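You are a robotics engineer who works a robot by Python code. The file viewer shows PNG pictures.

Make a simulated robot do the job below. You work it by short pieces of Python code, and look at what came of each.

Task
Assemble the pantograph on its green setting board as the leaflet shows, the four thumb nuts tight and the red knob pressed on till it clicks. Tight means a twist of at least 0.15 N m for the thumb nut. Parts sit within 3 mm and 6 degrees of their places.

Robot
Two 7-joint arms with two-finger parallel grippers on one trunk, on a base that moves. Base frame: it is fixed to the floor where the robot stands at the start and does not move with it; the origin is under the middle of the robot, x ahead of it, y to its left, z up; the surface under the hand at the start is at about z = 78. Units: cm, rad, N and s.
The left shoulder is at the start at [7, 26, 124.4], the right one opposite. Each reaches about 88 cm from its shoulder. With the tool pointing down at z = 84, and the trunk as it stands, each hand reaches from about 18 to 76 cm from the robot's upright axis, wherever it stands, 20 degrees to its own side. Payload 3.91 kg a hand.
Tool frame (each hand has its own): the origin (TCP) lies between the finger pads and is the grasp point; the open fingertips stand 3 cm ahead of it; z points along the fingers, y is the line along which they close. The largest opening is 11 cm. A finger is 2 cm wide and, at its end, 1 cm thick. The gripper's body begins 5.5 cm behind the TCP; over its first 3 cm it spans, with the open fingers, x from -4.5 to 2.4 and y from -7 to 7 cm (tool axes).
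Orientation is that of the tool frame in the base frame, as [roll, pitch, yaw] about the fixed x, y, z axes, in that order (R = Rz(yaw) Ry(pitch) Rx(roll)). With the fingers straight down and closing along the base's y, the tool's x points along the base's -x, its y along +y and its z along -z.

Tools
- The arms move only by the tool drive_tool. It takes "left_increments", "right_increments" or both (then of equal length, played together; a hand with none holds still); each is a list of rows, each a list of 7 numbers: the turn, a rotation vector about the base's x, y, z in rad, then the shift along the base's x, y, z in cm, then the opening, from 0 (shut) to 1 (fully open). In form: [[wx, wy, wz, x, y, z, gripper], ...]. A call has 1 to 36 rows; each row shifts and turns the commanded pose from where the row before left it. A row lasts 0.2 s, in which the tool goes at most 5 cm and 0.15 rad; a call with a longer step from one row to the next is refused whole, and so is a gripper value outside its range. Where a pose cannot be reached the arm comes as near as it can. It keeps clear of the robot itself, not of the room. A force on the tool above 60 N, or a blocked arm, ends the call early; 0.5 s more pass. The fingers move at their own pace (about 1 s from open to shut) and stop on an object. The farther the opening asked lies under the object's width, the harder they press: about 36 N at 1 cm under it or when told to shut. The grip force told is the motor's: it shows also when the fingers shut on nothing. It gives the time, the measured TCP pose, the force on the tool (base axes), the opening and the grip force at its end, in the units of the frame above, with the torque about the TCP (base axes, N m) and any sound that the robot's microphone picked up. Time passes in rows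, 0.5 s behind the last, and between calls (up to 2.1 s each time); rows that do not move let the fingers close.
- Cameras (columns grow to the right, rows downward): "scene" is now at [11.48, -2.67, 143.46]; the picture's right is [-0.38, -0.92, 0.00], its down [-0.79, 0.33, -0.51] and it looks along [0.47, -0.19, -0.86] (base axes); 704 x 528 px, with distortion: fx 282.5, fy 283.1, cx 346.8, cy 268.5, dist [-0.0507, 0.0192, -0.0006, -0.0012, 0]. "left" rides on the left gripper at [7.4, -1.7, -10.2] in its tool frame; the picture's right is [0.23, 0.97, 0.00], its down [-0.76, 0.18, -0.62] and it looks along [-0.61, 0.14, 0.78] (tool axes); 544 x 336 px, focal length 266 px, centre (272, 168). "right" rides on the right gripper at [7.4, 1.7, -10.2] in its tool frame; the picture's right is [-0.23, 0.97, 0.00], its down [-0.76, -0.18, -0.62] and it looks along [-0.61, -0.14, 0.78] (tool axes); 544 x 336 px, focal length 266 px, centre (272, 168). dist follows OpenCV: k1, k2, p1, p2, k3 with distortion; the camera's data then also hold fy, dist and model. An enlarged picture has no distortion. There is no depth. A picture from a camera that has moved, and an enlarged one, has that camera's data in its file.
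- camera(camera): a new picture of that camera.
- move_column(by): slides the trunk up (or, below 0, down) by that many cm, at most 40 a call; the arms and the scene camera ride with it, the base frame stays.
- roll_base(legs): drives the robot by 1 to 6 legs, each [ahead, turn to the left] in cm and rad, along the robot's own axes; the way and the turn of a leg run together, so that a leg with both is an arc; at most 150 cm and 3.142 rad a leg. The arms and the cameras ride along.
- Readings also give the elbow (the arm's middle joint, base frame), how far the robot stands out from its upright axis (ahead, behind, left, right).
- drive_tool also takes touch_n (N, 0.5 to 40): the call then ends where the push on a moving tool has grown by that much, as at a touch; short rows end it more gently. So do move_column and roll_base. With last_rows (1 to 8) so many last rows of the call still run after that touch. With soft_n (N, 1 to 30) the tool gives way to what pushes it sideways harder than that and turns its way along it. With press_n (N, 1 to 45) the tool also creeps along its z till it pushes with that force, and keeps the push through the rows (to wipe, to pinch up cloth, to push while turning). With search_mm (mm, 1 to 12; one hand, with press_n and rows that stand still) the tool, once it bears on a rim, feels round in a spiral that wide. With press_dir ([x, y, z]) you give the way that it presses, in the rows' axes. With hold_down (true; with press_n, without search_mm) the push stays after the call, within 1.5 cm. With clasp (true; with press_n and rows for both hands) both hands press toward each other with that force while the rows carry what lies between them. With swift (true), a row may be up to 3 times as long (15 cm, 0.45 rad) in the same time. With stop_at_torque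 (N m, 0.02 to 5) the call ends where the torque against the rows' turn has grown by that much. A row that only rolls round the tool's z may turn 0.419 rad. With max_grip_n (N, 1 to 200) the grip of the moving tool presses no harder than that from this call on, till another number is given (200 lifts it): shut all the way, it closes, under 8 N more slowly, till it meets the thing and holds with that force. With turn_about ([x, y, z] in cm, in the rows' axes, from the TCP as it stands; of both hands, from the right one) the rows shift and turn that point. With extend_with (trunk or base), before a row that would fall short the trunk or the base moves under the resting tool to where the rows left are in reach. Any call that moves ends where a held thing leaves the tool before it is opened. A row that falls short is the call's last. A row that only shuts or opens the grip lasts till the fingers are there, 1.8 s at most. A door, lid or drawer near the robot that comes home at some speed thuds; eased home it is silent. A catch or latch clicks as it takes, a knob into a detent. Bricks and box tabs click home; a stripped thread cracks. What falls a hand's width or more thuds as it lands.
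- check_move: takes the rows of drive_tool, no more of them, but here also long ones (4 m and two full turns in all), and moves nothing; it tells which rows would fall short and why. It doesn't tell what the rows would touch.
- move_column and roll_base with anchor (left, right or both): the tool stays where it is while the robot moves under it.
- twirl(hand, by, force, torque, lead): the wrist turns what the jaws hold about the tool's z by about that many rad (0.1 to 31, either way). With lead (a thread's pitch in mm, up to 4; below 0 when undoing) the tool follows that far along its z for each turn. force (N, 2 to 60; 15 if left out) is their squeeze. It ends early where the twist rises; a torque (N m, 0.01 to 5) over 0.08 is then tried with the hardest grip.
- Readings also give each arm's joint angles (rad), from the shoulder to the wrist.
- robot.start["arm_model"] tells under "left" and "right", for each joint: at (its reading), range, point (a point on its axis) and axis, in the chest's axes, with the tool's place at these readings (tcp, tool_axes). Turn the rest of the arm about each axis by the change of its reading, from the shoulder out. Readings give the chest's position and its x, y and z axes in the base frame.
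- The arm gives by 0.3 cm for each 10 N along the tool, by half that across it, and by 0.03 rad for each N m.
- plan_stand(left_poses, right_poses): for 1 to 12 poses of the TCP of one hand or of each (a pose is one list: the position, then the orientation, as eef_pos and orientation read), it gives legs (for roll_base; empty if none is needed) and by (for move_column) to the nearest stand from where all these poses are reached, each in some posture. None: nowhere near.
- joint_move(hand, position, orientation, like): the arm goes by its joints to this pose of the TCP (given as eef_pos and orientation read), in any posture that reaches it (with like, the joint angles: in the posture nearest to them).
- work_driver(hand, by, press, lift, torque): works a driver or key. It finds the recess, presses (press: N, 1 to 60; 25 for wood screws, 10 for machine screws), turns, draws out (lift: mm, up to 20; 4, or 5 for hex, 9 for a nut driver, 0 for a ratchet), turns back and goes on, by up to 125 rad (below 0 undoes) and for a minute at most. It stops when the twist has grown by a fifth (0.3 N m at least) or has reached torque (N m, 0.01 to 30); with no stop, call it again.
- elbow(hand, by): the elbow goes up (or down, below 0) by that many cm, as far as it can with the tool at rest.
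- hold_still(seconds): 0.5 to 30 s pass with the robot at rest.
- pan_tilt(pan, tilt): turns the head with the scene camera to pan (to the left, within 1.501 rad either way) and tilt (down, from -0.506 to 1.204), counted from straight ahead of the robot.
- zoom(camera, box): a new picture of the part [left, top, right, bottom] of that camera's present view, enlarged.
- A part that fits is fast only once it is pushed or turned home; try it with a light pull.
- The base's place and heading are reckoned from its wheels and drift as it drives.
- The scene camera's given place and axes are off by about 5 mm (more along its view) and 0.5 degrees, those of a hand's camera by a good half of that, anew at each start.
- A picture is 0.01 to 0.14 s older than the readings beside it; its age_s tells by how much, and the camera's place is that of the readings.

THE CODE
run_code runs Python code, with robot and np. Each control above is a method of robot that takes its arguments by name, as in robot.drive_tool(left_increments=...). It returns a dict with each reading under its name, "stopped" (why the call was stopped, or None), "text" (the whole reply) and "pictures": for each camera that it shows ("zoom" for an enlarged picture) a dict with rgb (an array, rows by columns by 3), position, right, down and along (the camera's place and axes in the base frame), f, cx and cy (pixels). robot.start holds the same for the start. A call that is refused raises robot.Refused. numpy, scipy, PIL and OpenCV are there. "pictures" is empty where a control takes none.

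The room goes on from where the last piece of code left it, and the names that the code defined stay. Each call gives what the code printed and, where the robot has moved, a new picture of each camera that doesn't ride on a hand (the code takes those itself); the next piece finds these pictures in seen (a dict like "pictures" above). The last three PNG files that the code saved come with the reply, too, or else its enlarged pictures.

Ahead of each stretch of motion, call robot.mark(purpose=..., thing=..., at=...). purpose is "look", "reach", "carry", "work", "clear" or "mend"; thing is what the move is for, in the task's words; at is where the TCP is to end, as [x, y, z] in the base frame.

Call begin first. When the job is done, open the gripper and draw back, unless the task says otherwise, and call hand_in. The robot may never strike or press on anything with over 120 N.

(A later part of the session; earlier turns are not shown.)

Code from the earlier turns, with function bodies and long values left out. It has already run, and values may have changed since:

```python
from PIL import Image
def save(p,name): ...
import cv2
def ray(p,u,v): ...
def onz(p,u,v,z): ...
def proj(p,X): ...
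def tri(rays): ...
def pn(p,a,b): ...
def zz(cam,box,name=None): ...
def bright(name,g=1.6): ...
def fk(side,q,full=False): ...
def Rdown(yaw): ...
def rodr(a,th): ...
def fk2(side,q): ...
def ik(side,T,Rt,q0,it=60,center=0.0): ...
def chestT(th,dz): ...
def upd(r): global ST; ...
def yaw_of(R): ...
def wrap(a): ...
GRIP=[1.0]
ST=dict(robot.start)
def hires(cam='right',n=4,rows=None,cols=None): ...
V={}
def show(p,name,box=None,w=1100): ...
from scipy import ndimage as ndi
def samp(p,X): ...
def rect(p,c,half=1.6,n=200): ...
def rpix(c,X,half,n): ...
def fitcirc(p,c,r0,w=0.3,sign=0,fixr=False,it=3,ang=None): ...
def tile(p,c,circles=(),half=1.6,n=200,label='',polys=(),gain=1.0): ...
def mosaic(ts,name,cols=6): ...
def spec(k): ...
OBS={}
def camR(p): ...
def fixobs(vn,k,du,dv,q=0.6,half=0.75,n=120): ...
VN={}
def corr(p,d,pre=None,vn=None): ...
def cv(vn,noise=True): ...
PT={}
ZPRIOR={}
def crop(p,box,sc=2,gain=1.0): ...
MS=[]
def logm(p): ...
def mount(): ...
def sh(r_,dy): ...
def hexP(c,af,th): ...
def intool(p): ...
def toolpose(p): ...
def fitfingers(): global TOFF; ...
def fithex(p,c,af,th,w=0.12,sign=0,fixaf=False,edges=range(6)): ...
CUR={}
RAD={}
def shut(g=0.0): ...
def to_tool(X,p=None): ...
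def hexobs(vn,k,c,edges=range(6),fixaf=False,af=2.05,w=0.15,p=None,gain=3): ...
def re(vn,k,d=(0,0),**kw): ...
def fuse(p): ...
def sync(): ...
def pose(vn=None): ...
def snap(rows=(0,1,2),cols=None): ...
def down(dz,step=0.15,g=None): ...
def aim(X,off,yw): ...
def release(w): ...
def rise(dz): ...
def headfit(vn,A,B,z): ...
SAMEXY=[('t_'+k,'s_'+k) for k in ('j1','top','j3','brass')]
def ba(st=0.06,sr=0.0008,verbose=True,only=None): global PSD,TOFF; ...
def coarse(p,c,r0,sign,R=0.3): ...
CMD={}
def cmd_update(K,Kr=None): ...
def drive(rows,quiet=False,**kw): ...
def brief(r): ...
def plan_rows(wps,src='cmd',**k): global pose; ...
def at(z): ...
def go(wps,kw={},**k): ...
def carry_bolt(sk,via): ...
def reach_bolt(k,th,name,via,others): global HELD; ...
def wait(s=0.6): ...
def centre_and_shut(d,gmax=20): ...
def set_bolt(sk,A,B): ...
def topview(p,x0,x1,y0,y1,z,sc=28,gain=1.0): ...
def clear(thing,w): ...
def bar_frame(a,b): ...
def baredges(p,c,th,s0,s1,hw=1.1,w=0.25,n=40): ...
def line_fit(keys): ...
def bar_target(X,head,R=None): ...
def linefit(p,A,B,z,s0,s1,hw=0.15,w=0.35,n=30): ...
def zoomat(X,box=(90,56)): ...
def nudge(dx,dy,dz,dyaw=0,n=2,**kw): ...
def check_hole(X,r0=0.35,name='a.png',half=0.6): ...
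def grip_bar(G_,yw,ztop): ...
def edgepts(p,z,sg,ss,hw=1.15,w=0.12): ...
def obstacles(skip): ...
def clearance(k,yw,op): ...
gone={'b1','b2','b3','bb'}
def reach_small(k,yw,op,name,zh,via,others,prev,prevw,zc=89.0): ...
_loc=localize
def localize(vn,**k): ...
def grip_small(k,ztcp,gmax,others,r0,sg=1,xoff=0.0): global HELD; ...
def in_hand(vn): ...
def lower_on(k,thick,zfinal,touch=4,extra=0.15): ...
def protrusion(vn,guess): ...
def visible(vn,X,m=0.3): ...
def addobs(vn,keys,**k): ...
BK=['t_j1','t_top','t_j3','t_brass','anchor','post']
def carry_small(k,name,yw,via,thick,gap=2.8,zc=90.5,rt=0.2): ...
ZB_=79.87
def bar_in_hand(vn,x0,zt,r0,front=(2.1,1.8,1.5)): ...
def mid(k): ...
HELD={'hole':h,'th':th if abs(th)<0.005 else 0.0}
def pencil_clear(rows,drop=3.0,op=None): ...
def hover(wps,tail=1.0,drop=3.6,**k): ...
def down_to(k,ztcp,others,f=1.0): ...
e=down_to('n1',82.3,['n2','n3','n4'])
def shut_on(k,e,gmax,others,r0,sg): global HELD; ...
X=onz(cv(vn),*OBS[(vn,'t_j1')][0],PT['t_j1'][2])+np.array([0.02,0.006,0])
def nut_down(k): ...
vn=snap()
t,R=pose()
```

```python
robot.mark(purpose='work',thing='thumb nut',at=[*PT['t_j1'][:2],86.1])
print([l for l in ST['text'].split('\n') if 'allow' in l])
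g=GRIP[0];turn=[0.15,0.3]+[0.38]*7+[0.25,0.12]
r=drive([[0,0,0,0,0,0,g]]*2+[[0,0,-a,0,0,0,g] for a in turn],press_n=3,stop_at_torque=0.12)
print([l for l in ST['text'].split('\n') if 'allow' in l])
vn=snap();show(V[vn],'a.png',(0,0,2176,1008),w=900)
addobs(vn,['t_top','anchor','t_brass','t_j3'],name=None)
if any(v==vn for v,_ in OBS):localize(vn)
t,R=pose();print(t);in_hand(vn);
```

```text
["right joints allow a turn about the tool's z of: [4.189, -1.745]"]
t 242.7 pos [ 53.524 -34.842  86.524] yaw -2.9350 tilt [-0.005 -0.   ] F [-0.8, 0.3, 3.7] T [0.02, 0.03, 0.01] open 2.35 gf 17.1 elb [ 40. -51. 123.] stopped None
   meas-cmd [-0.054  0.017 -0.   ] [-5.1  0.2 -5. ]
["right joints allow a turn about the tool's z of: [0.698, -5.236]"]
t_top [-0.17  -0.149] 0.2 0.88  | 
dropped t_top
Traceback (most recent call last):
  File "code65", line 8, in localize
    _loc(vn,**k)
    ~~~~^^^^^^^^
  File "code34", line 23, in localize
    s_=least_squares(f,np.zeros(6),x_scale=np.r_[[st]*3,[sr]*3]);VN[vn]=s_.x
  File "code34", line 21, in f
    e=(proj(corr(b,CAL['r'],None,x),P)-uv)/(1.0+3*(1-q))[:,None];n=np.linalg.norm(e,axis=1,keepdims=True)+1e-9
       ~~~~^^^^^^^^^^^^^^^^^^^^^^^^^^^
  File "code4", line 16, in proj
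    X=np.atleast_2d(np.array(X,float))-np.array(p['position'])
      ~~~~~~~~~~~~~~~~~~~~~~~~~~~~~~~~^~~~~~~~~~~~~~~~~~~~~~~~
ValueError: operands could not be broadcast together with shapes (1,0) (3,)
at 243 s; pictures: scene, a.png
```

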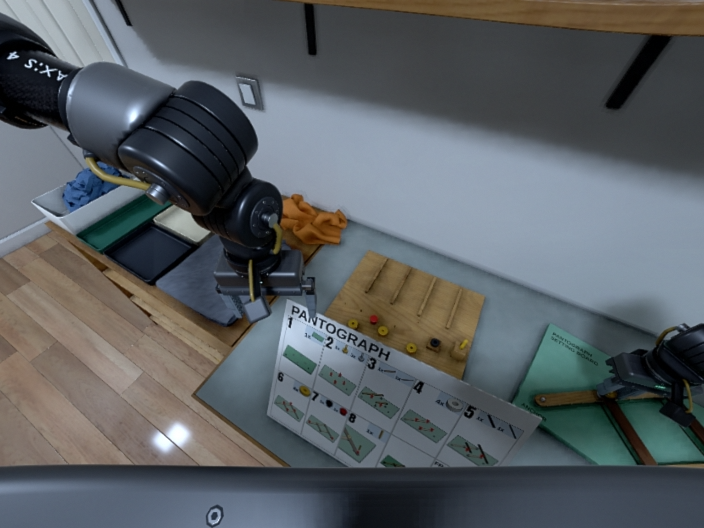

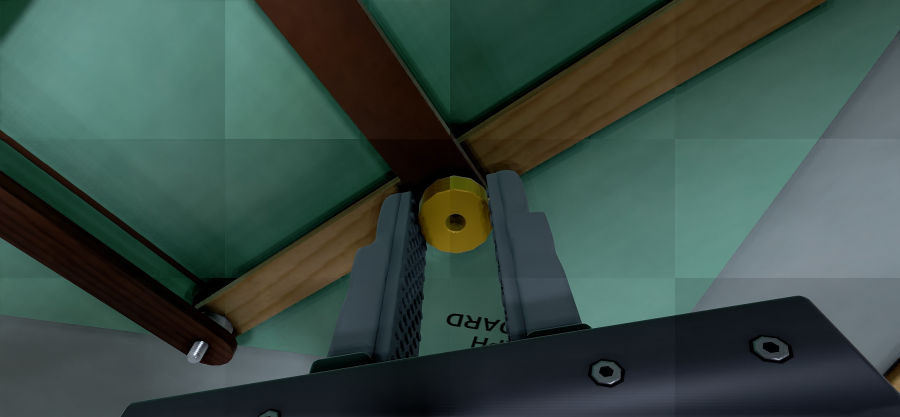

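```python
VN.pop(vn,None)
print(linefit(cv(vn),PT['s_top'],PT['s_j3'],ZB_,3,11),V[vn]['tcp'],V[vn]['raw'][0],MS[-1][:3],mount()[0])
A_=topview(cv(vn),55,68,-50,-24,ZB_,sc=36,gain=1.5);B_=topview(cv('r8'),55,68,-50,-24,ZB_,sc=36,gain=1.5)
Image.fromarray(np.vstack([A_,B_])).save('a.png')
def shift_between(va,vb,x0,x1,y0,y1,z):
    a=topview(cv(va),x0,x1,y0,y1,z,sc=60)[20:,30:,1].astype(np.float32);b=topview(cv(vb),x0-0.5,x1+0.5,y0-0.5,y1+0.5,z,sc=60)[20:,30:,1].astype(np.float32)
    m=cv2.matchTemplate(b,a,cv2.TM_CCOEFF_NORMED);_,mx,_,(u,v)=cv2.minMaxLoc(m);return (v-30)/60,(u-30)/60,mx
```

```text
[-0.053 -0.159 -0.013  0.381  0.933] [ 53.47 -34.81  86.49] [ 46.04 -34.67  96.89] [  7.262   1.631 -10.391] [  7.371   1.651 -10.344]
at 243 s; pictures: a.png
```

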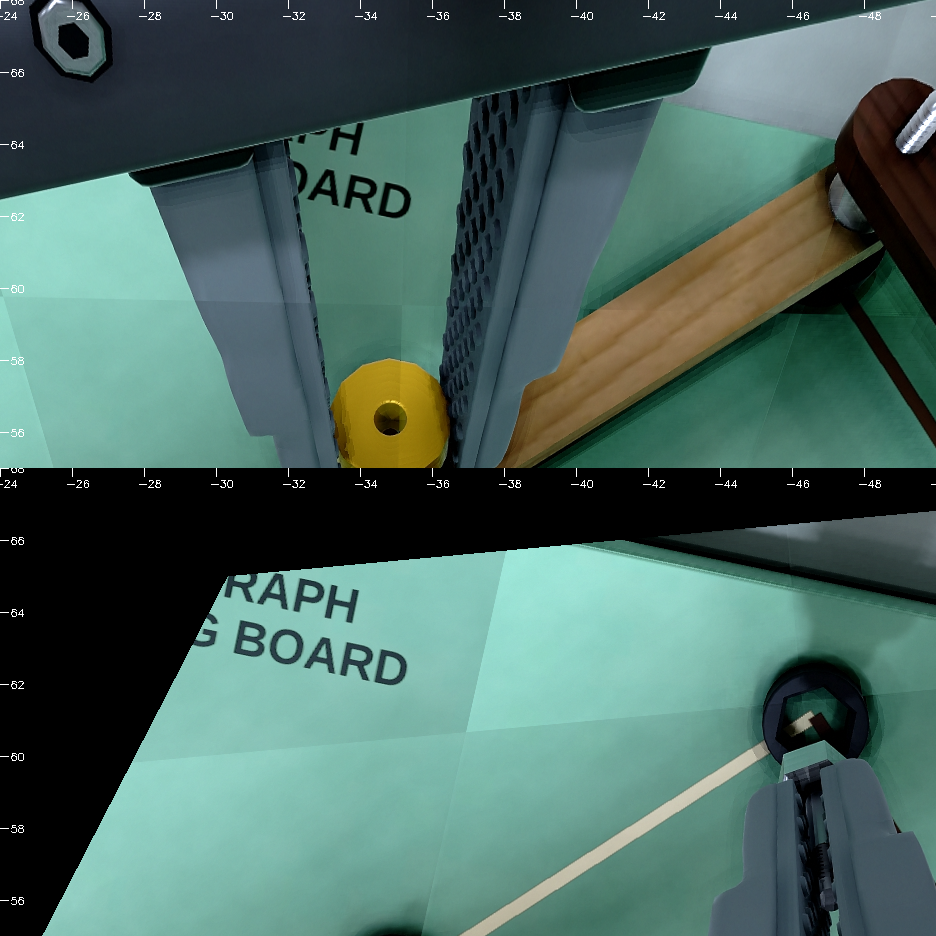

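```python
old=np.array(Image.open('b.png'));new=zz('scene',[570,365,650,425])
Image.fromarray(np.clip(np.hstack([old,new['rgb']])*1.8,0,255).astype(np.uint8)[::1,::1]).resize((1100,412)).save('a.png')
for nm,im in (('old',old),('new',new['rgb'])):
    d=ndi.gaussian_filter(im[...,0].astype(float)-im[...,1],2,order=(1,0))
    print(nm,[(int(d[200:270,u].argmax()+200),int(d[300:360,u].argmin()+300)) for u in (10,60,110,160)])
```

```text
old [(234, 339), (231, 336), (227, 332), (224, 329)]
new [(233, 337), (229, 334), (226, 331), (223, 328)]
at 243 s; pictures: a.png
```

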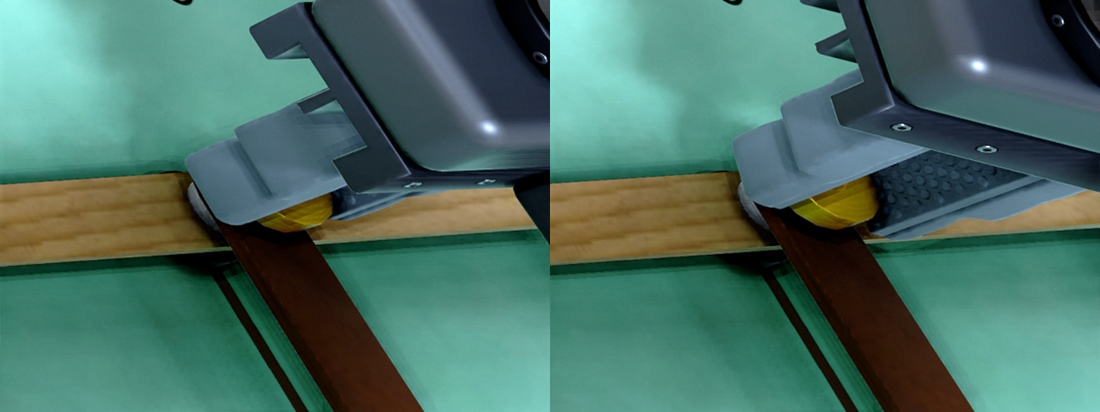

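```python
def twirl(by=31,torque=0.24,lead=1.0,force=15):
    r=upd(robot.twirl(hand='right',by=by,force=force,torque=torque,lead=lead));sync();brief(r)
    CMD['p'],CMD['R']=pose();CMD['R']=Rdown(yaw_of(CMD['R']));GRIP[0]=r['right_opening']/11
    print([l for l in ST['text'].split('\n') if 'allow' in l]);return r
r=twirl()
vn=snap();show(V[vn],'a.png',(0,0,2176,1008),w=900)
zz('scene',[570,365,650,425],'b.png');bright('b.png',1.8)
```

```text
t 311.9 pos [ 53.654 -34.87   86.056] yaw 2.9974 tilt [0.002 0.01 ] F [1.2, 0.0, 0.3] T [0.0, -0.03, -0.03] open 3.73 gf 0.1 elb [ 40. -51. 123.] stopped None
   >> fingers rolled: 19.199 | strokes: 7
[]
at 312 s; pictures: scene, a.png, b.png
```

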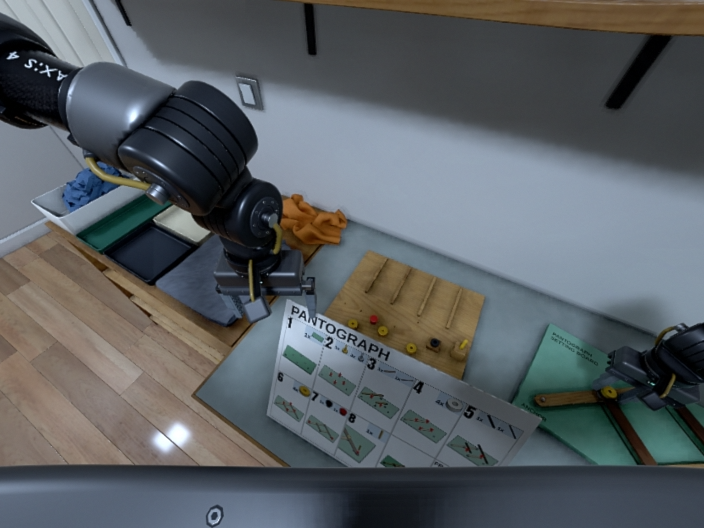

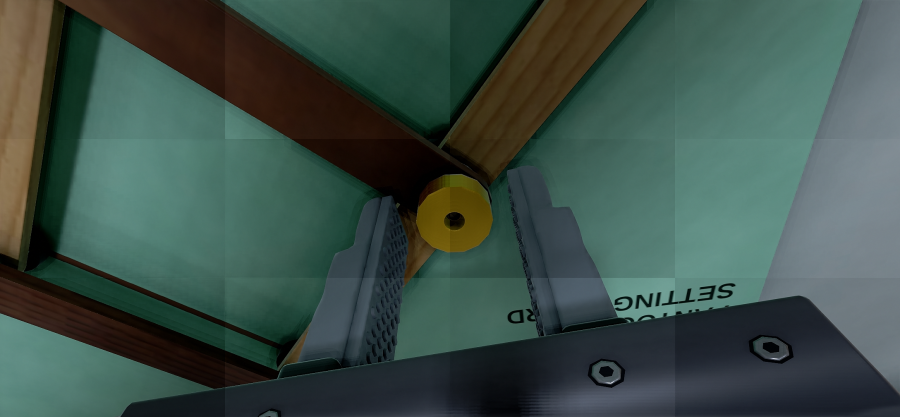

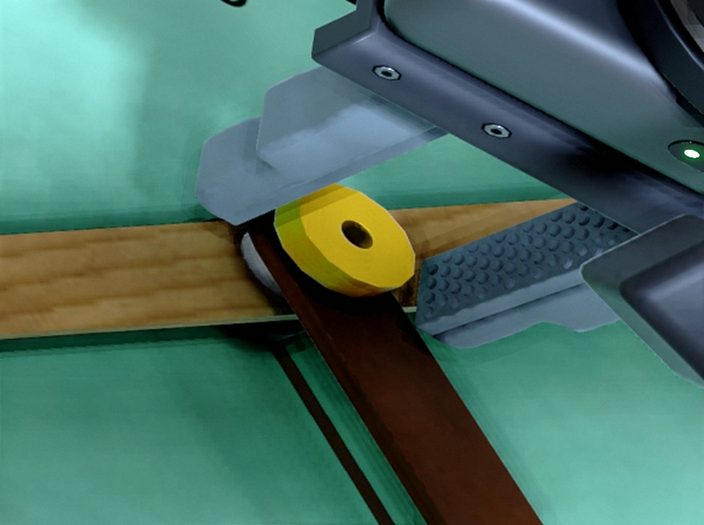

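```python
print(r['text'][-420:]);print({k:v for k,v in r.items() if not k.startswith(('left','right','text','pictures','chest'))})
def nut_height(k,guess=84.0,name=None):
    vn=CUR['vn'];p=cv(vn);X=np.r_[PT[k][:2],guess];t,R=pose();e=R.T@(X-t)
    c2,r2,q=fitcirc(p,coarse(p,X,0.338,1),0.338,w=0.2,sign=1)
    o,d=ray(p,*proj(p,c2)[0]);s=((PT[k][:2]-o[:2])@d[:2])/(d[:2]@d[:2]);P=o+s*d
    print('nut top z %.2f side miss %.2f r %.3f q %.2f'%(P[2],np.linalg.norm(P[:2]-PT[k][:2]),r2,q),'in tool',R.T@(P-t));return P
nut_height('t_j1');print(linefit(cv(vn),PT['s_top'],PT['s_j3'],ZB_,3,11),linefit(cv(vn),PT['s_j1'],PT['s_brass'],ZB_,4,8))
pz=zoomat(np.r_[PT['t_j1'][:2],84]);save(pz,'a.png');bright('a.png',1.5)
```

```text
t_joint angles: [0.335, 1.552, -0.794, 1.937, -1.15, -0.169, 2.566]
right_elbow: [40.04, -50.7, 122.66]
trunk travel left (down, up): [-75.8, 18.2]
robot x, y, heading: [-0.27, 0.02, 0.51]
stands out: [47.8, 28.4, 42.3, 70.3]
chest position: [-0.03, -0.11, 124.74]
chest axes: [[0.8727, 0.4882, -0.0001], [-0.4882, 0.8727, 0.0002], [0.0002, -0.0001, 1.0]]
head pan, tilt: [0.002, 0.881]
fingers rolled: 19.199
strokes: 7
{'stopped': None, 'time_s': 311.9, 'trunk travel left (down, up)': [-75.8, 18.2], 'robot x, y, heading': [-0.27, 0.02, 0.51], 'stands out': [47.8, 28.4, 42.3, 70.3], 'head pan, tilt': [0.002, 0.881], 'fingers rolled': 19.199, 'strokes': 7}
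nut top z 84.02 side miss 0.02 r 0.338 q 1.00 in tool [ 0.071 -0.007  2.041]
[-0.112 -0.117 -0.001  0.381  1.   ] [-0.15  -0.21  -0.015  0.403  0.4  ]
at 312 s; pictures: a.png
```

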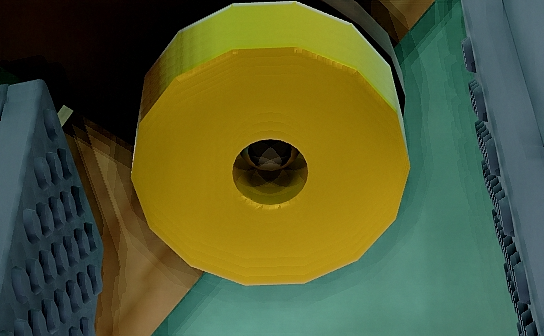

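```python
r=twirl()
vn=snap();show(V[vn],'a.png',(0,0,2176,1008),w=900);nut_height('t_j1');
```

```text
t 376.6 pos [ 53.494 -34.943  85.766] yaw 2.9998 tilt [0.012 0.008] F [0.0, -0.6, 0.4] T [0.02, 0.02, 0.01] open 3.78 gf 0.0 elb [ 40. -51. 123.] stopped None
   >> fingers rolled: 15.708 | strokes: 6
[]
nut top z 83.86 side miss 0.01 r 0.338 q 1.00 in tool [-0.077  0.082  1.905]
at 377 s; pictures: scene, a.png
```

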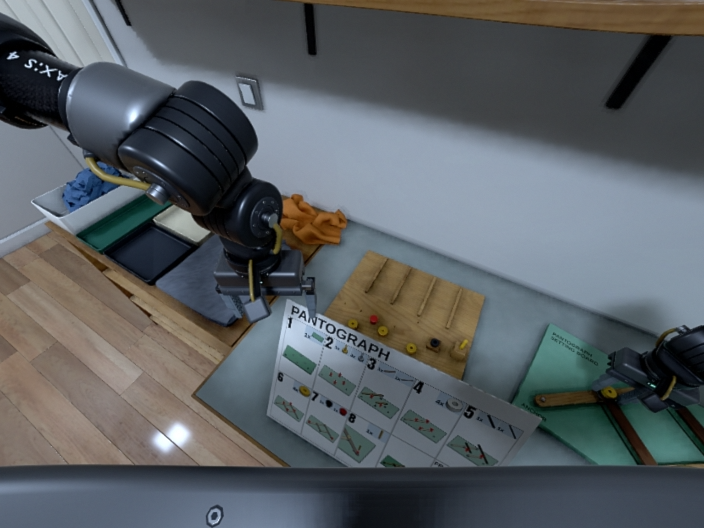

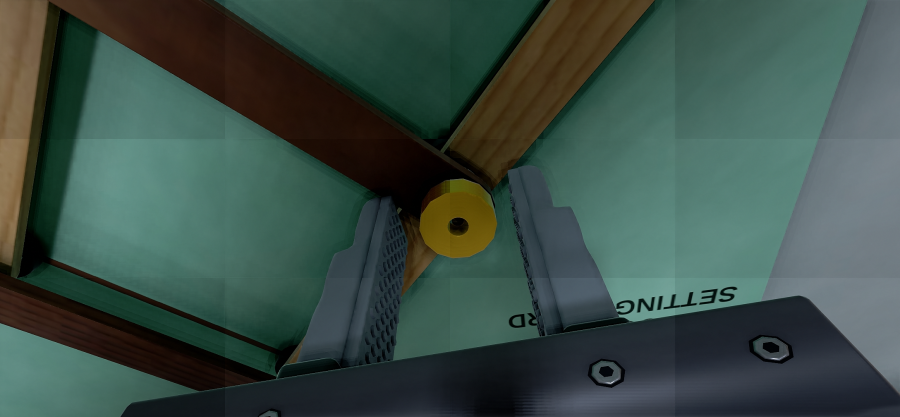

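```python
pz=zoomat(np.r_[PT['t_j1'][:2],83.9]);save(pz,'a.png');bright('a.png',1.5)
zz('scene',[580,372,636,414],'b.png');bright('b.png',1.8)
print(linefit(cv(vn),PT['s_top'],PT['s_j3'],ZB_,3,11))
# nut thickness from side wall, tray picture
p=cv('r51');c=PT['n1'];print(c)
mosaic([tile(p,c,[(c,1.25)],half=2.2,n=440,gain=1.6),tile(cv('r9'),PT['n3'],[(PT['n3'],1.25)],half=2.6,n=440,gain=1.6)],'c.png',2);print(p['position'],cv('r9')['position'],PT['n3'])
```

```text
[-0.2   -0.206 -0.001  0.381  1.   ]
[42.453  1.279 80.049]
[49.687  3.946 92.48 ] [57.078 23.182 93.045] [45.047 14.861 80.052]
at 377 s; pictures: a.png, b.png, c.png
```

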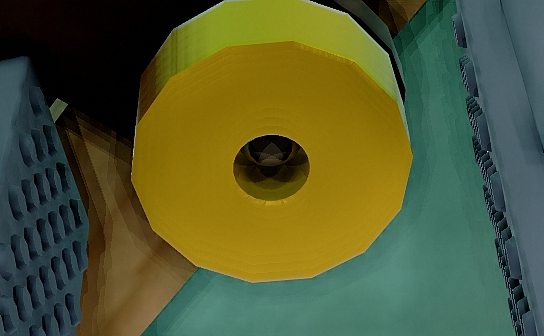

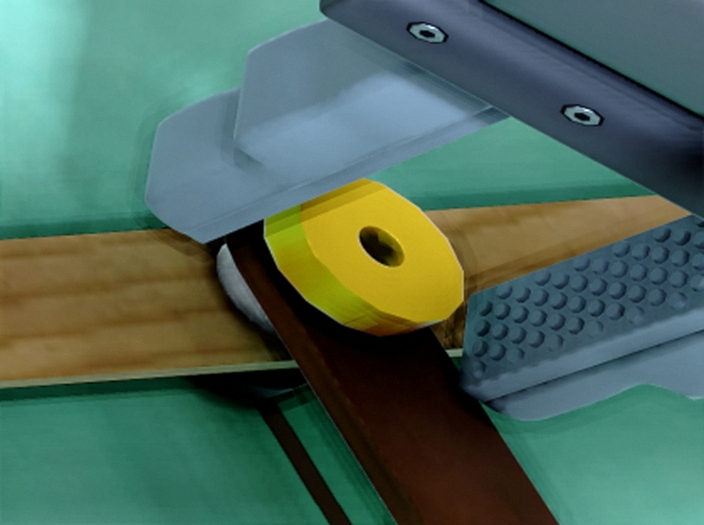

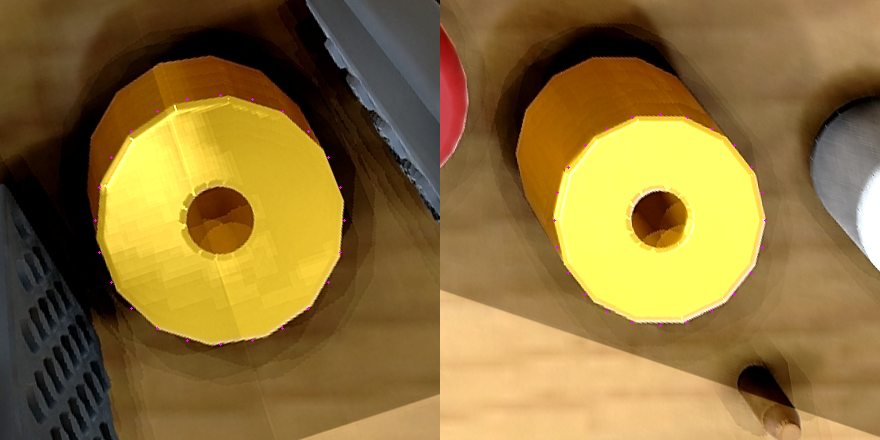

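```python
X=PT['t_j1'];g=GRIP[0]
rows=plan_rows([(X[0],X[1],86.2,CMD and yaw_of(CMD['R'])+2.5)],src='vis',dyaw0=2.5,Rend=[0,0,0],wmax=0.14,ramp=2)
r=drive(rows+shut(g))
vn=snap();addobs(vn,['t_top','anchor','t_brass','t_j3'],name=None)
def localize(vn,**k):
    if not any(v==vn for v,_ in OBS): print('no marks');return
    _loc(vn,pr=False,**k)
    bad=[key for (v,key),(uv,q) in OBS.items() if v==vn and np.linalg.norm(proj(cv(vn),PT[key])[0]-uv)>6]
    for key in bad: del OBS[(vn,key)];print('dropped',key)
    if any(v==vn for v,_ in OBS): _loc(vn,**k)
    else: VN.pop(vn,None)
localize(vn);nut_height('t_j1');show(V[vn],'a.png',(0,0,2176,1008),w=900)
```

```text
t 381.1 pos [ 53.464 -34.846  86.13 ] yaw -0.7826 tilt [-0.001 -0.004] F [0.1, 0.2, 0.5] T [0.01, 0.03, 0.01] open 3.78 gf 0.1 elb [ 40. -51. 123.] stopped None
   meas-cmd [-0.106 -0.007 -0.07 ] [-15.6  -3.5   0.7]
t_brass [ 0.102 -0.028] 0.198 1.0  | 
loc r58 [-0.038  0.03   0.043] [-0.1  0.2 -0.2] res {'t_brass': 0.4}
nut top z 84.04 side miss 0.05 r 0.340 q 0.78 in tool [ 0.101 -0.036  2.137]
at 381 s; pictures: scene, a.png
```

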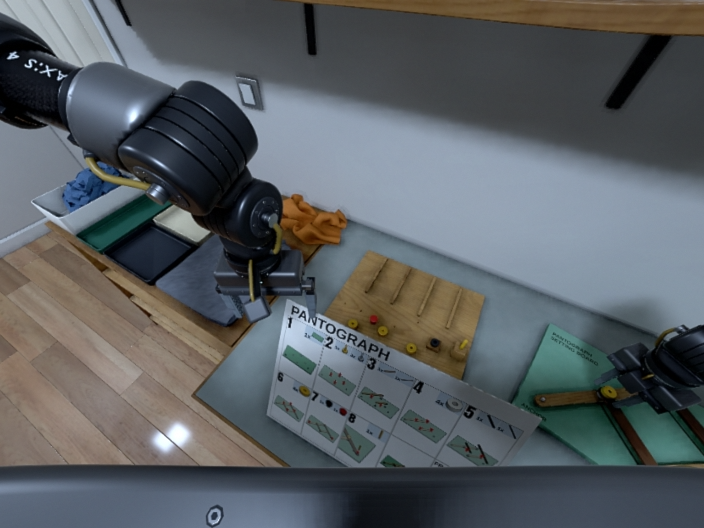

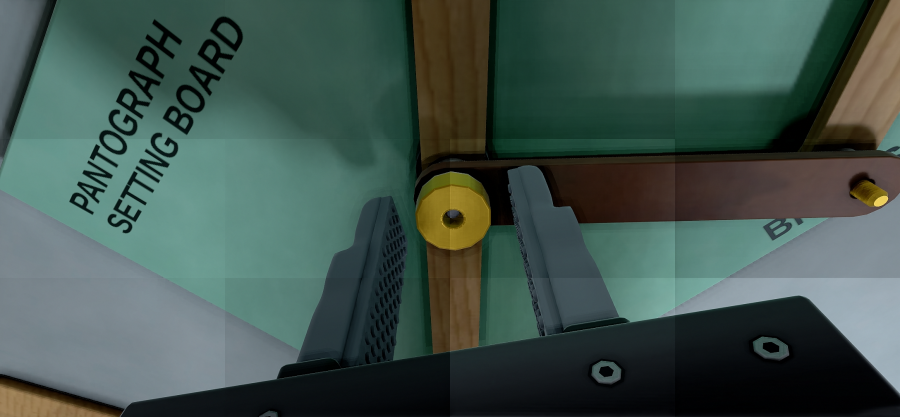

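```python
CMD['R']=pose()[1].copy();CMD['p']=pose()[0].copy()
t,R=pose();d=R@np.array([0.10,-0.05,0])
r=drive([[0,0,0,*map(float,d),GRIP[0]*0.93]]+shut(),max_grip_n=20)
def roll(a,n,**kw): return drive([[0,0,-a/n,0,0,0,GRIP[0]] for _ in range(n)]+shut(GRIP[0])*0,**kw)
r=roll(0.06,6,stop_at_torque=0.2)
```

```text
t 382.4 pos [ 53.656 -34.889  86.213] yaw -0.7861 tilt [-0.    -0.003] F [-0.2, 0.3, -0.4] T [0.03, 0.01, -0.03] open 2.34 gf 17.5 elb [ 40. -51. 123.] stopped None
   meas-cmd [ 0.124 -0.038  0.039] [ 1.   0.9 -3.3]
t 384.0 pos [ 53.551 -34.812  86.177] yaw -0.8456 tilt [0.001 0.001] F [-2.8, 0.5, 0.4] T [-0.11, 0.09, -0.03] open 2.26 gf 19.9 elb [ 40. -51. 123.] stopped None
   meas-cmd [-0.012  0.049 -0.006] [ 2.1  4.5 -2.3]
at 384 s; pictures: scene
```

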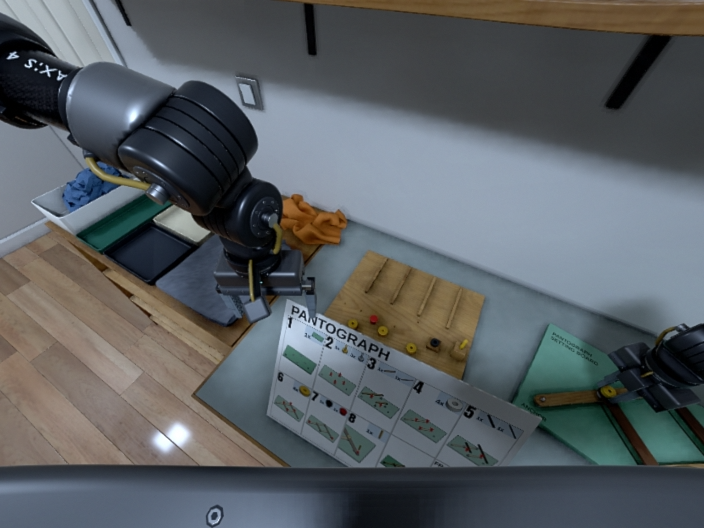

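```python
vn=snap(rows=(0,1));pa=zz('right',[232,98,322,154])
r=roll(0.5,14,stop_at_torque=0.1)
vn=snap(rows=(0,1));pb=zz('right',[232,98,322,154])
Image.fromarray(np.hstack([pa['rgb'],pb['rgb']])).save('a.png');bright('a.png',1.4)
```

```text
t 384.9 pos [ 53.584 -34.895  86.182] yaw -0.8841 tilt [0.    0.001] F [-1.2, -0.9, 0.1] T [0.01, 0.09, -0.18] open 2.25 gf 19.4 elb [ 40. -51. 123.] stopped stopped in row 3 (right hand): the torque grew by the amount asked; the commanded pose is now the measured one
   meas-cmd [ 0.013 -0.046  0.   ] [  2.    3.8 459.5]
at 385 s; pictures: scene, a.png
```

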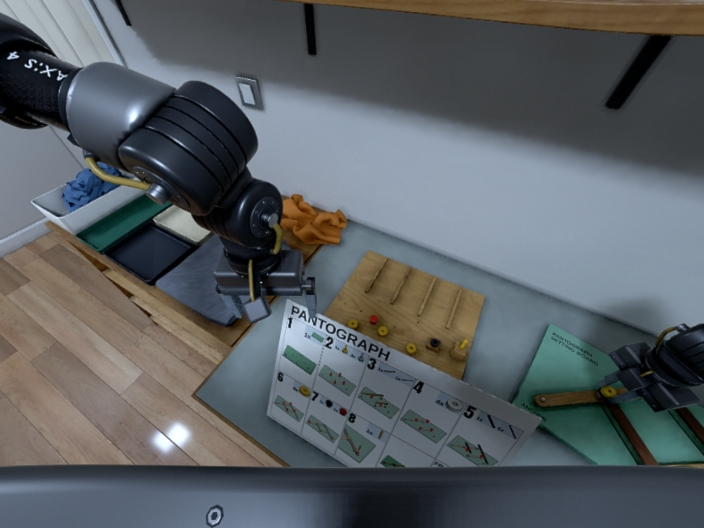

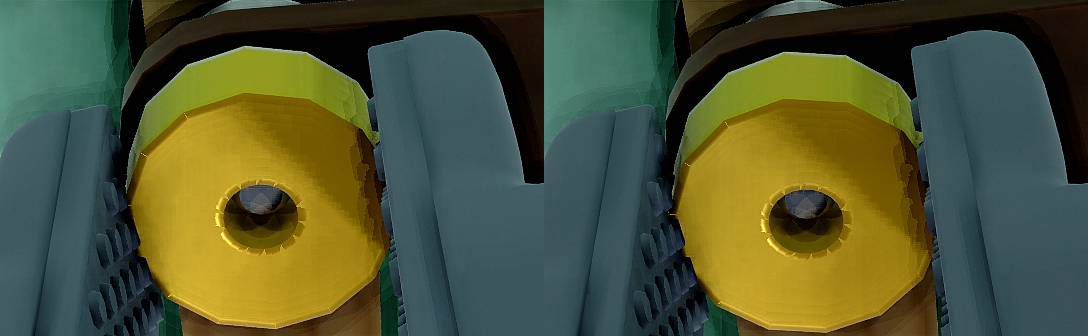

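```python
CMD['p'],CMD['R']=pose();CMD['p']=CMD['p'].copy()
def tz(): return ST['right_ft_torque'][2]
def roll(a,n,still=2,**kw): return drive([[0,0,-a/n,0,0,0,GRIP[0]] for _ in range(n)]+shut(GRIP[0])*still,**kw)
r=roll(0.035,4)
```

```text
t 386.1 pos [ 53.581 -34.917  86.127] yaw -0.9076 tilt [-0.002  0.002] F [-0.8, -0.6, 0.1] T [-0.04, -0.05, 0.2] open 2.25 gf 19.6 elb [ 40. -51. 123.] stopped None
   meas-cmd [-0.003 -0.022 -0.054] [-1.8  0.4 11.5]
at 386 s; pictures: scene
```

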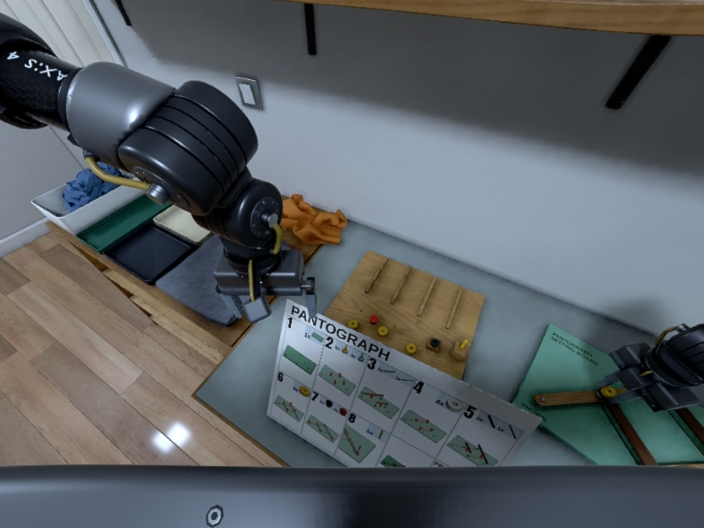

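```python
r=roll(0.009,2)
```

```text
t 387.0 pos [ 53.59  -34.846  86.096] yaw -0.9142 tilt [-0.005  0.001] F [-0.9, -2.1, 1.2] T [-0.04, 0.03, 0.2] open 2.25 gf 19.8 elb [ 40. -51. 122.] stopped None
   meas-cmd [ 0.007  0.055 -0.072] [-4.6 -0.1 12.1]
at 387 s; pictures: scene
```

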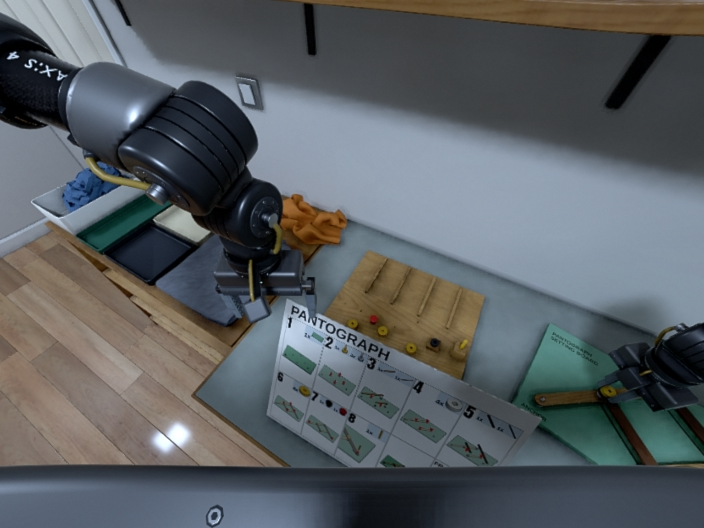

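```python
pa=zz('right',[232,98,322,154])
r=drive(shut()+[[0,0,-0.006,0,0,0,0.0]]*5+shut()*2,max_grip_n=30)
pb=zz('right',[232,98,322,154])
Image.fromarray(np.hstack([pa['rgb'],pb['rgb']])).save('a.png');bright('a.png',1.4)
```

```text
t 388.7 pos [ 53.617 -34.891  86.19 ] yaw -0.9436 tilt [-0.     0.006] F [0.1, 0.1, 0.9] T [0.0, -0.01, 0.28] open 2.23 gf 28.6 elb [ 40. -51. 123.] stopped None
   meas-cmd [ 0.032 -0.012  0.04 ] [ 0.4  4.1 10.9]
at 389 s; pictures: scene, a.png
```

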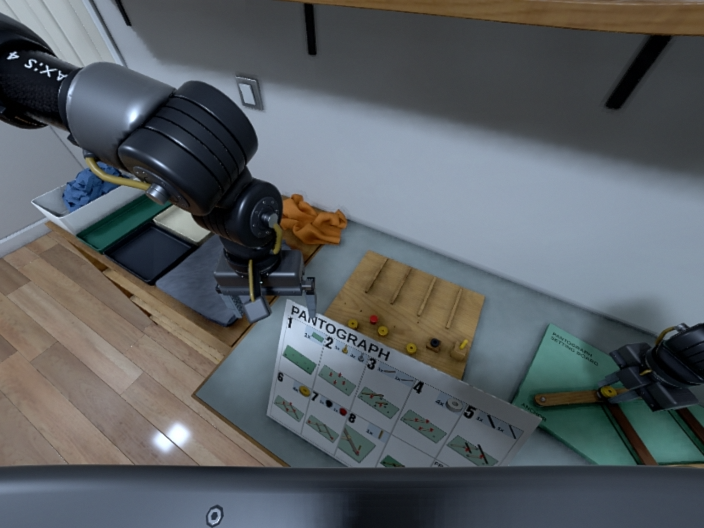

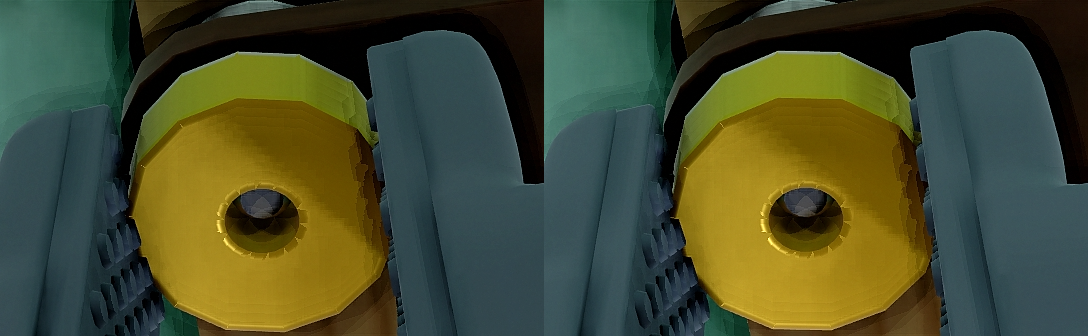

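```python
CMD['R']=pose()[1].copy()
vn=reach_small('n2',1.5,3.7,'thumb nut',83.9,[(57,2)],['n3','n4','bush'],'thumb nut',3.7,zc=90.0)
e=down_to('n2',82.33,['n3','n4'],f=0.8)
```

```text
t 396.0 pos [44.123  6.788 84.016] yaw 1.4860 tilt [-0.001  0.004] F [0.1, 0.1, 0.2] T [0.03, 0.0, -0.02] open 3.76 gf 0.1 elb [ 56. -11. 120.] stopped None
   meas-cmd [-0.104  0.096  0.116] [ -0.7   3.7 -14. ]
n2 [-0.096  0.055] 0.337 0.99  | 
loc r61 [ 0.088 -0.044  0.009] [-0.  -0.1 -0. ] res {'n2': 0.7}
in tool [-0.046  0.034  3.976]

loc r62 [ 0.059 -0.082  0.037] [-0. -0. -0.] res {'n2': 0.7}
in tool [ 0.059 -0.016  2.27 ] tcp [44.241  6.641 82.319]
at 398 s; pictures: scene, a.png, b.png
```

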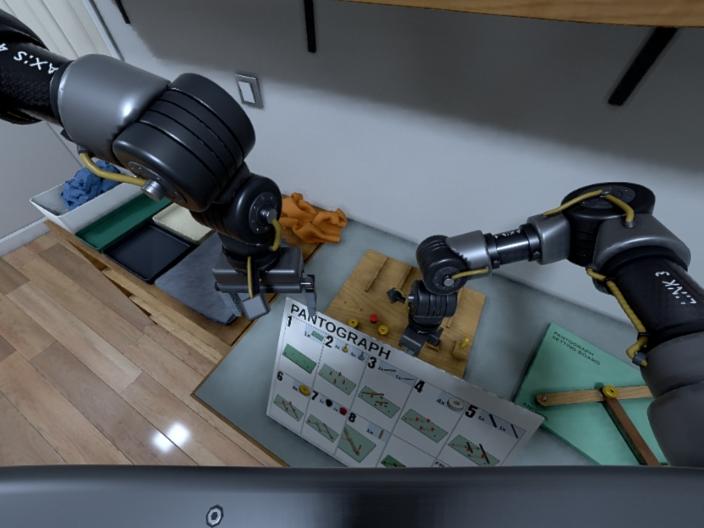

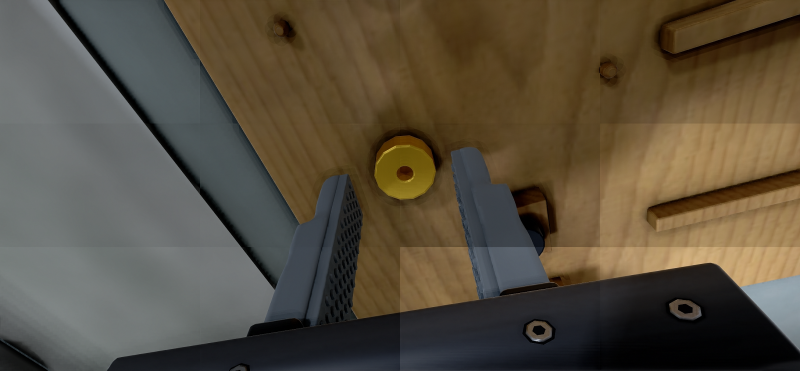

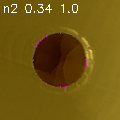

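```python
def nut_done(k):
    BK.remove('t_'+k);BK.append('N_'+k);PT['N_'+k]=np.r_[PT['t_'+k][:2],84.05];RAD['N_'+k]=(0.338,1);ZPRIOR['N_'+k]=(84.05,0.3);SAMEXY.append(('N_'+k,'s_'+k))
nut_done('j1')
def in_hand(vn):
    c=intool(V[vn]);r0=HELD['r0'];h,r_,q=fitcirc(c,coarse(c,[HELD['x0'],0,HELD['z']],r0,HELD['sg']),r0,w=0.2,sign=HELD['sg'])
    keep=q<HELD.get('q',0)-0.15
    print('in hand',h,'r %.3f q %.2f'%(r_,q),'(kept the earlier fit)' if keep else '')
    if not keep: HELD['hole']=h;HELD['q']=q
    return tile(c,h,[(HELD['hole'],r0)],half=1.5,n=300,label='held',gain=1.3)
def fittip(pz,X,rt=0.198):
    c=coarse(pz,X,rt,0);return fitcirc(pz,c,rt,w=0.1,fixr=True)
def carry_small(k,name,yw,via,thick,gap=2.8,zc=90.5,rt=0.198):
    X=PT[k];xy=aim(X,HELD['hole'],yw);zh=X[2]+gap+HELD['z']+thick;y0=yaw_of(CMD['R'])
    robot.mark(purpose='carry',thing=name,at=[*xy,zh-gap-0.5])
    z2=max(zc,zh+1.4)
    hover([at(zc)]+[(*v,0.5*(zc+z2),0.5*(y0+yw)) for v in via]+[(*xy,z2,yw),(*xy,zh,yw)],blend=[(3.5,6)]+[12]*len(via)+[(6,0.6)],tail=0.8)
    vn=snap();show(V[vn],'a.png',(0,0,2176,1008),w=800);t1=cv2.resize(in_hand(vn),(200,200))
    pz=zoomat(X);c2,r2,q=fittip(pz,X,rt);OBS[(vn,k)]=(proj(cv(vn),c2)[0],max(q,0.6))
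    print('tip seen at',c2-X,'r %.3f q %.2f'%(r2,q))
    addobs(vn,[b for b in BK if b!=k],n=200,extra=[t1,tile(pz,c2,[(c2,r2)],half=0.6,n=200,gain=1.5)],gain=1.5);localize(vn)
    print([l for l in ST['text'].split('\n') if 'allow' in l])
    return vn
t1=shut_on('n2',e*np.array([0.7,1,1]),15,['n3','n4'],0.338,1)
vn=carry_small('t_top','thumb nut',1.5,[(57,1)],1.25,gap=3.0,zc=90.8)
```

```text
t 399.0 pos [44.226  6.759 82.234] yaw 1.4871 tilt [-0.001  0.004] F [-0.9, 0.6, 1.3] T [0.0, 0.01, 0.0] open 2.27 gf 13.8 elb [ 56. -11. 119.] stopped None
   meas-cmd [ 0.023  0.014 -0.034] [-1.   2.7 -9.1]

z 2.1849257232206285 2.2697008006009542
in hand [-0.068 -0.006  2.227] r 0.335 q 1.00 
t 404.5 pos [ 61.154 -46.434  90.096] yaw 1.4974 tilt [ 0.004 -0.   ] F [0.1, -0.4, -0.5] T [0.0, -0.02, 0.01] open 2.27 gf 12.7 elb [ 39. -51. 123.] stopped None
   meas-cmd [ 0.023  0.138 -0.085] [ 3.9 -0.4 -2.6]
in hand [-0.069 -0.004  2.227] r 0.337 q 1.00 
tip seen at [0.18  0.278 0.   ] r 0.198 q 1.00
t_j3 [0.097 0.061] 0.198 0.89  | 
dropped t_top
loc r64 [-0.037 -0.007  0.037] [-0.1  0.2 -0.1] res {'t_j3': 0.9}
["right joints allow a turn about the tool's z of: [5.585, -0.175]"]
at 405 s; pictures: scene, a.png, b.png
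```

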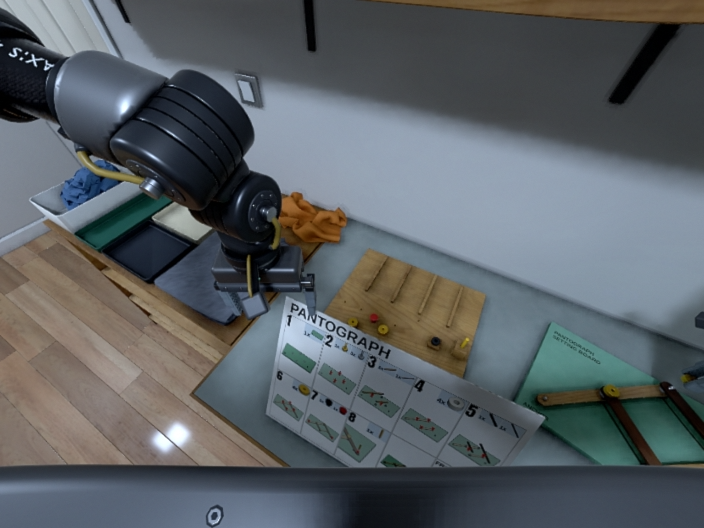

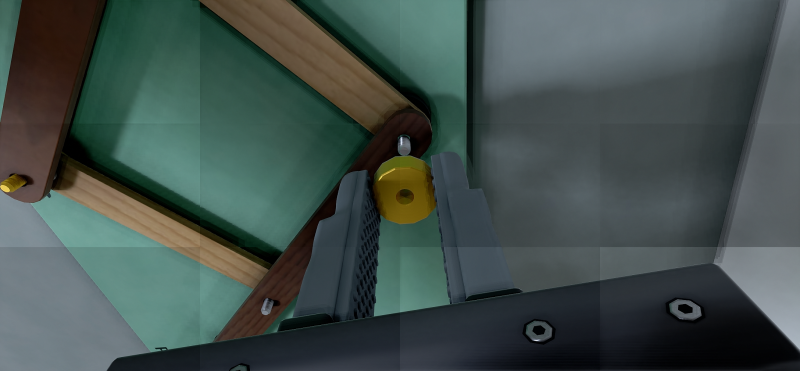

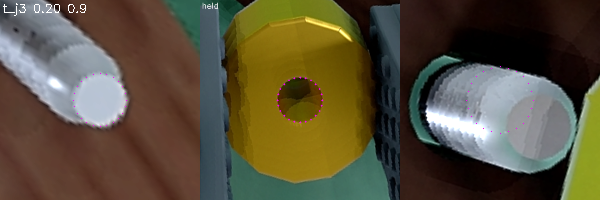

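```python
def fittip(pz,X,rt=0.198,R=0.28):
    h=0.0125;m=int(R/h);n=m+int((rt+0.06)/h)+2;g=np.arange(-n,n+1)*h
    G3=np.zeros((len(g),len(g),3));G3[...,0]=X[0]+g[:,None];G3[...,1]=X[1]+g[None,:];G3[...,2]=X[2]
    I=samp(pz,G3);gx=ndi.gaussian_filter(I,(1.2,1.2,0),order=(1,0,0));gy=ndi.gaussian_filter(I,(1.2,1.2,0),order=(0,1,0));mag=np.sqrt((gx**2+gy**2).sum(2))
    S=np.zeros((2*m+1,2*m+1));Sin=S.copy()
    for a in np.linspace(0,2*np.pi,48,endpoint=False):
        def cut(A,r): i,j=n+int(round(r*np.cos(a)/h)),n+int(round(r*np.sin(a)/h));return A[i-m:i+m+1,j-m:j+m+1]
        S+=np.sqrt(np.linalg.norm(cut(gx,rt)*np.cos(a)+cut(gy,rt)*np.sin(a),axis=2));Sin+=0.5*(np.sqrt(cut(mag,rt*0.72))+np.sqrt(cut(mag,rt*0.4)))
    S=S-Sin;i,j=np.unravel_index(S.argmax(),S.shape);c=np.array([X[0]+(i-m)*h,X[1]+(j-m)*h,X[2]])
    c2,r2,q=fitcirc(pz,c,rt,w=0.16,fixr=True);return c2,r2,q
VN.pop(vn,None);X=PT['t_top'];pz=zoomat(X);c2,r2,q=fittip(pz,X);print(c2-X,q);OBS[(vn,'t_top')]=(proj(cv(vn),c2)[0],0.85)
ta=tile(pz,c2,[(c2,r2)],half=0.6,n=240,gain=1.5)
p=cv(vn);c3,r3,q3=fittip(p,PT['t_j3']);print(c3-PT['t_j3']);OBS[(vn,'t_j3')]=(proj(p,c3)[0],0.8)
c4,r4,q4=fittip(p,PT['t_brass']);print(c4-PT['t_brass'])
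mosaic([ta,tile(p,c3,[(c3,r3)],half=0.6,n=240),tile(p,c4,[(c4,r4)],half=0.6,n=240)],'b.png',3)
localize(vn)
```

```text
[0.159 0.195 0.   ] 0.7361111111111112
[0.097 0.061 0.   ]
[0.102 0.008 0.   ]
dropped t_top
loc r64 [-0.033 -0.006  0.033] [-0.1  0.2 -0. ] res {'t_j3': 1.2}
at 405 s; pictures: b.png
```

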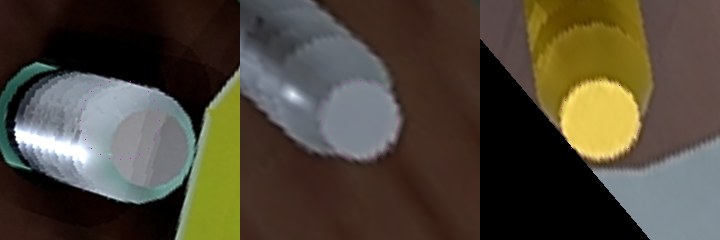

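```python
VN.pop(vn,None);p=cv(vn);pz=zoomat(X)
c2=X+np.array([0.024,0.05,0]);OBS[(vn,'t_top')]=(proj(p,c2)[0],0.8);OBS[(vn,'t_brass')]=(proj(p,c4)[0],0.85)
mosaic([tile(pz,c2,[(c2,0.198)],half=0.45,n=300,gain=1.5)],'b.png',1)
localize(vn);assert (vn,'t_top') in OBS
HELD['hole']=np.array([-0.06,-0.005,2.21])
zb=nut_down('t_top')
```

```text
loc r64 [-0.024 -0.006  0.055] [-0.   0.2 -0.2] res {'t_j3': 0.9, 't_top': 1.2, 't_brass': 0.5}
correction [-0.01  -0.134 -2.987]
t 408.9 pos [ 61.191 -46.749  86.521] yaw 1.4973 tilt [ 0.003 -0.001] F [-0.1, 0.6, 1.0] T [0.01, 0.04, -0.02] open 2.27 gf 12.9 elb [ 40. -51. 123.] stopped stopped in row 19 (right hand): the force on the tool changed by as much as was asked; the commanded pose now lies on the row's line, as far along as the tool got
   meas-cmd [ 0.065 -0.077  0.248] [ 2.4 -1.2 -2.3]
nut bottom at 83.06 (tip 83.70)
at 409 s; pictures: scene, b.png
```

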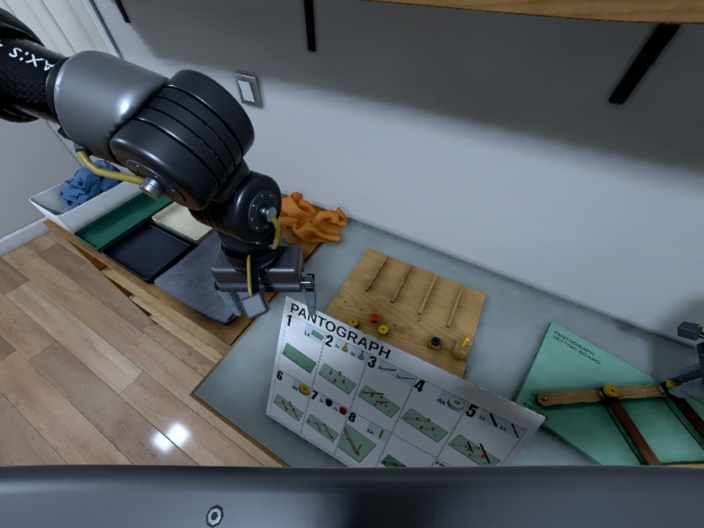

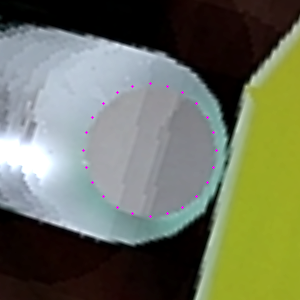

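```python
def prof(a,vm=0.4,acc=0.14):
    n=2
    while True:
        k=np.arange(n)+0.5;v=np.minimum(vm,np.minimum(k,n-k)*acc*1.3)
        if v.sum()>=a:return v/v.sum()*a
        n+=1
def short(r,tag):
    p,R=pose();print(tag,'t',r['time_s'],'pos',p,'yaw %.3f'%yaw_of(R),'F',r['right_contact_force'],'T',r['right_ft_torque'],'open',r['right_opening'],r['stopped'] or '',*[l for l in r['text'].split('\n') if 'sound' in l or 'heard' in l or 'crack' in l or 'click' in l])
NUT={'turned':0.0,'wound':0.0}
def stroke(a,first=False,vm=0.4):
    y0=yaw_of(pose()[1]);v=prof(a,vm);g=GRIP[0]
    if first: rows=[[0,0,0,0,0,0,g]]+[[0,0,-float(x),0,0,0,g] for x in v];kw=dict(press_n=3)
    else: rows=[[0,0,-float(x),0,0,-float(x)*0.1/(2*np.pi),g] for x in v];kw={}
    r=drive(rows,quiet=True,stop_at_torque=0.1,**kw)
    d=(y0-yaw_of(pose()[1])+0.2)%(2*np.pi)-0.2;NUT['turned']+=d;NUT['wound']+=d
    if r['stopped']:CMD['R']=pose()[1].copy()
    short(r,'stroke %.2f total %.2f'%(d,NUT['turned']));return r
def rewind(a,dz=0.0,dxy=(0,0),gmax=15):
    g=3.15/11;v=prof(a);n=len(v)
    r=drive(shut(g)+[[0,0,float(x),dxy[0]/n,dxy[1]/n,dz/n,g] for x in v]+shut(),quiet=True,max_grip_n=gmax);NUT['wound']-=a;short(r,'regrip');return r
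robot.mark(purpose='work',thing='thumb nut',at=[*PT['t_top'][:2],86.25])
r=stroke(5.35,first=True)
if not r['stopped']:
    rewind(5.35,dz=0.08);r=stroke(5.35)
```

```text
stroke 5.35 total 5.35 t 412.7 pos [ 61.092 -46.673  86.517] yaw 2.429 F [-2.9, 0.5, 2.4] T [0.05, 0.15, 0.02] open 2.27 
regrip t 418.2 pos [ 61.312 -46.647  86.517] yaw 1.499 F [0.8, -0.3, 0.6] T [-0.01, -0.03, 0.02] open 2.39 
stroke 5.36 total 10.71 t 421.8 pos [ 61.269 -46.777  86.43 ] yaw 2.426 F [-2.4, -0.6, 0.0] T [-0.06, 0.14, 0.02] open 2.25
at 422 s; pictures: scene
```

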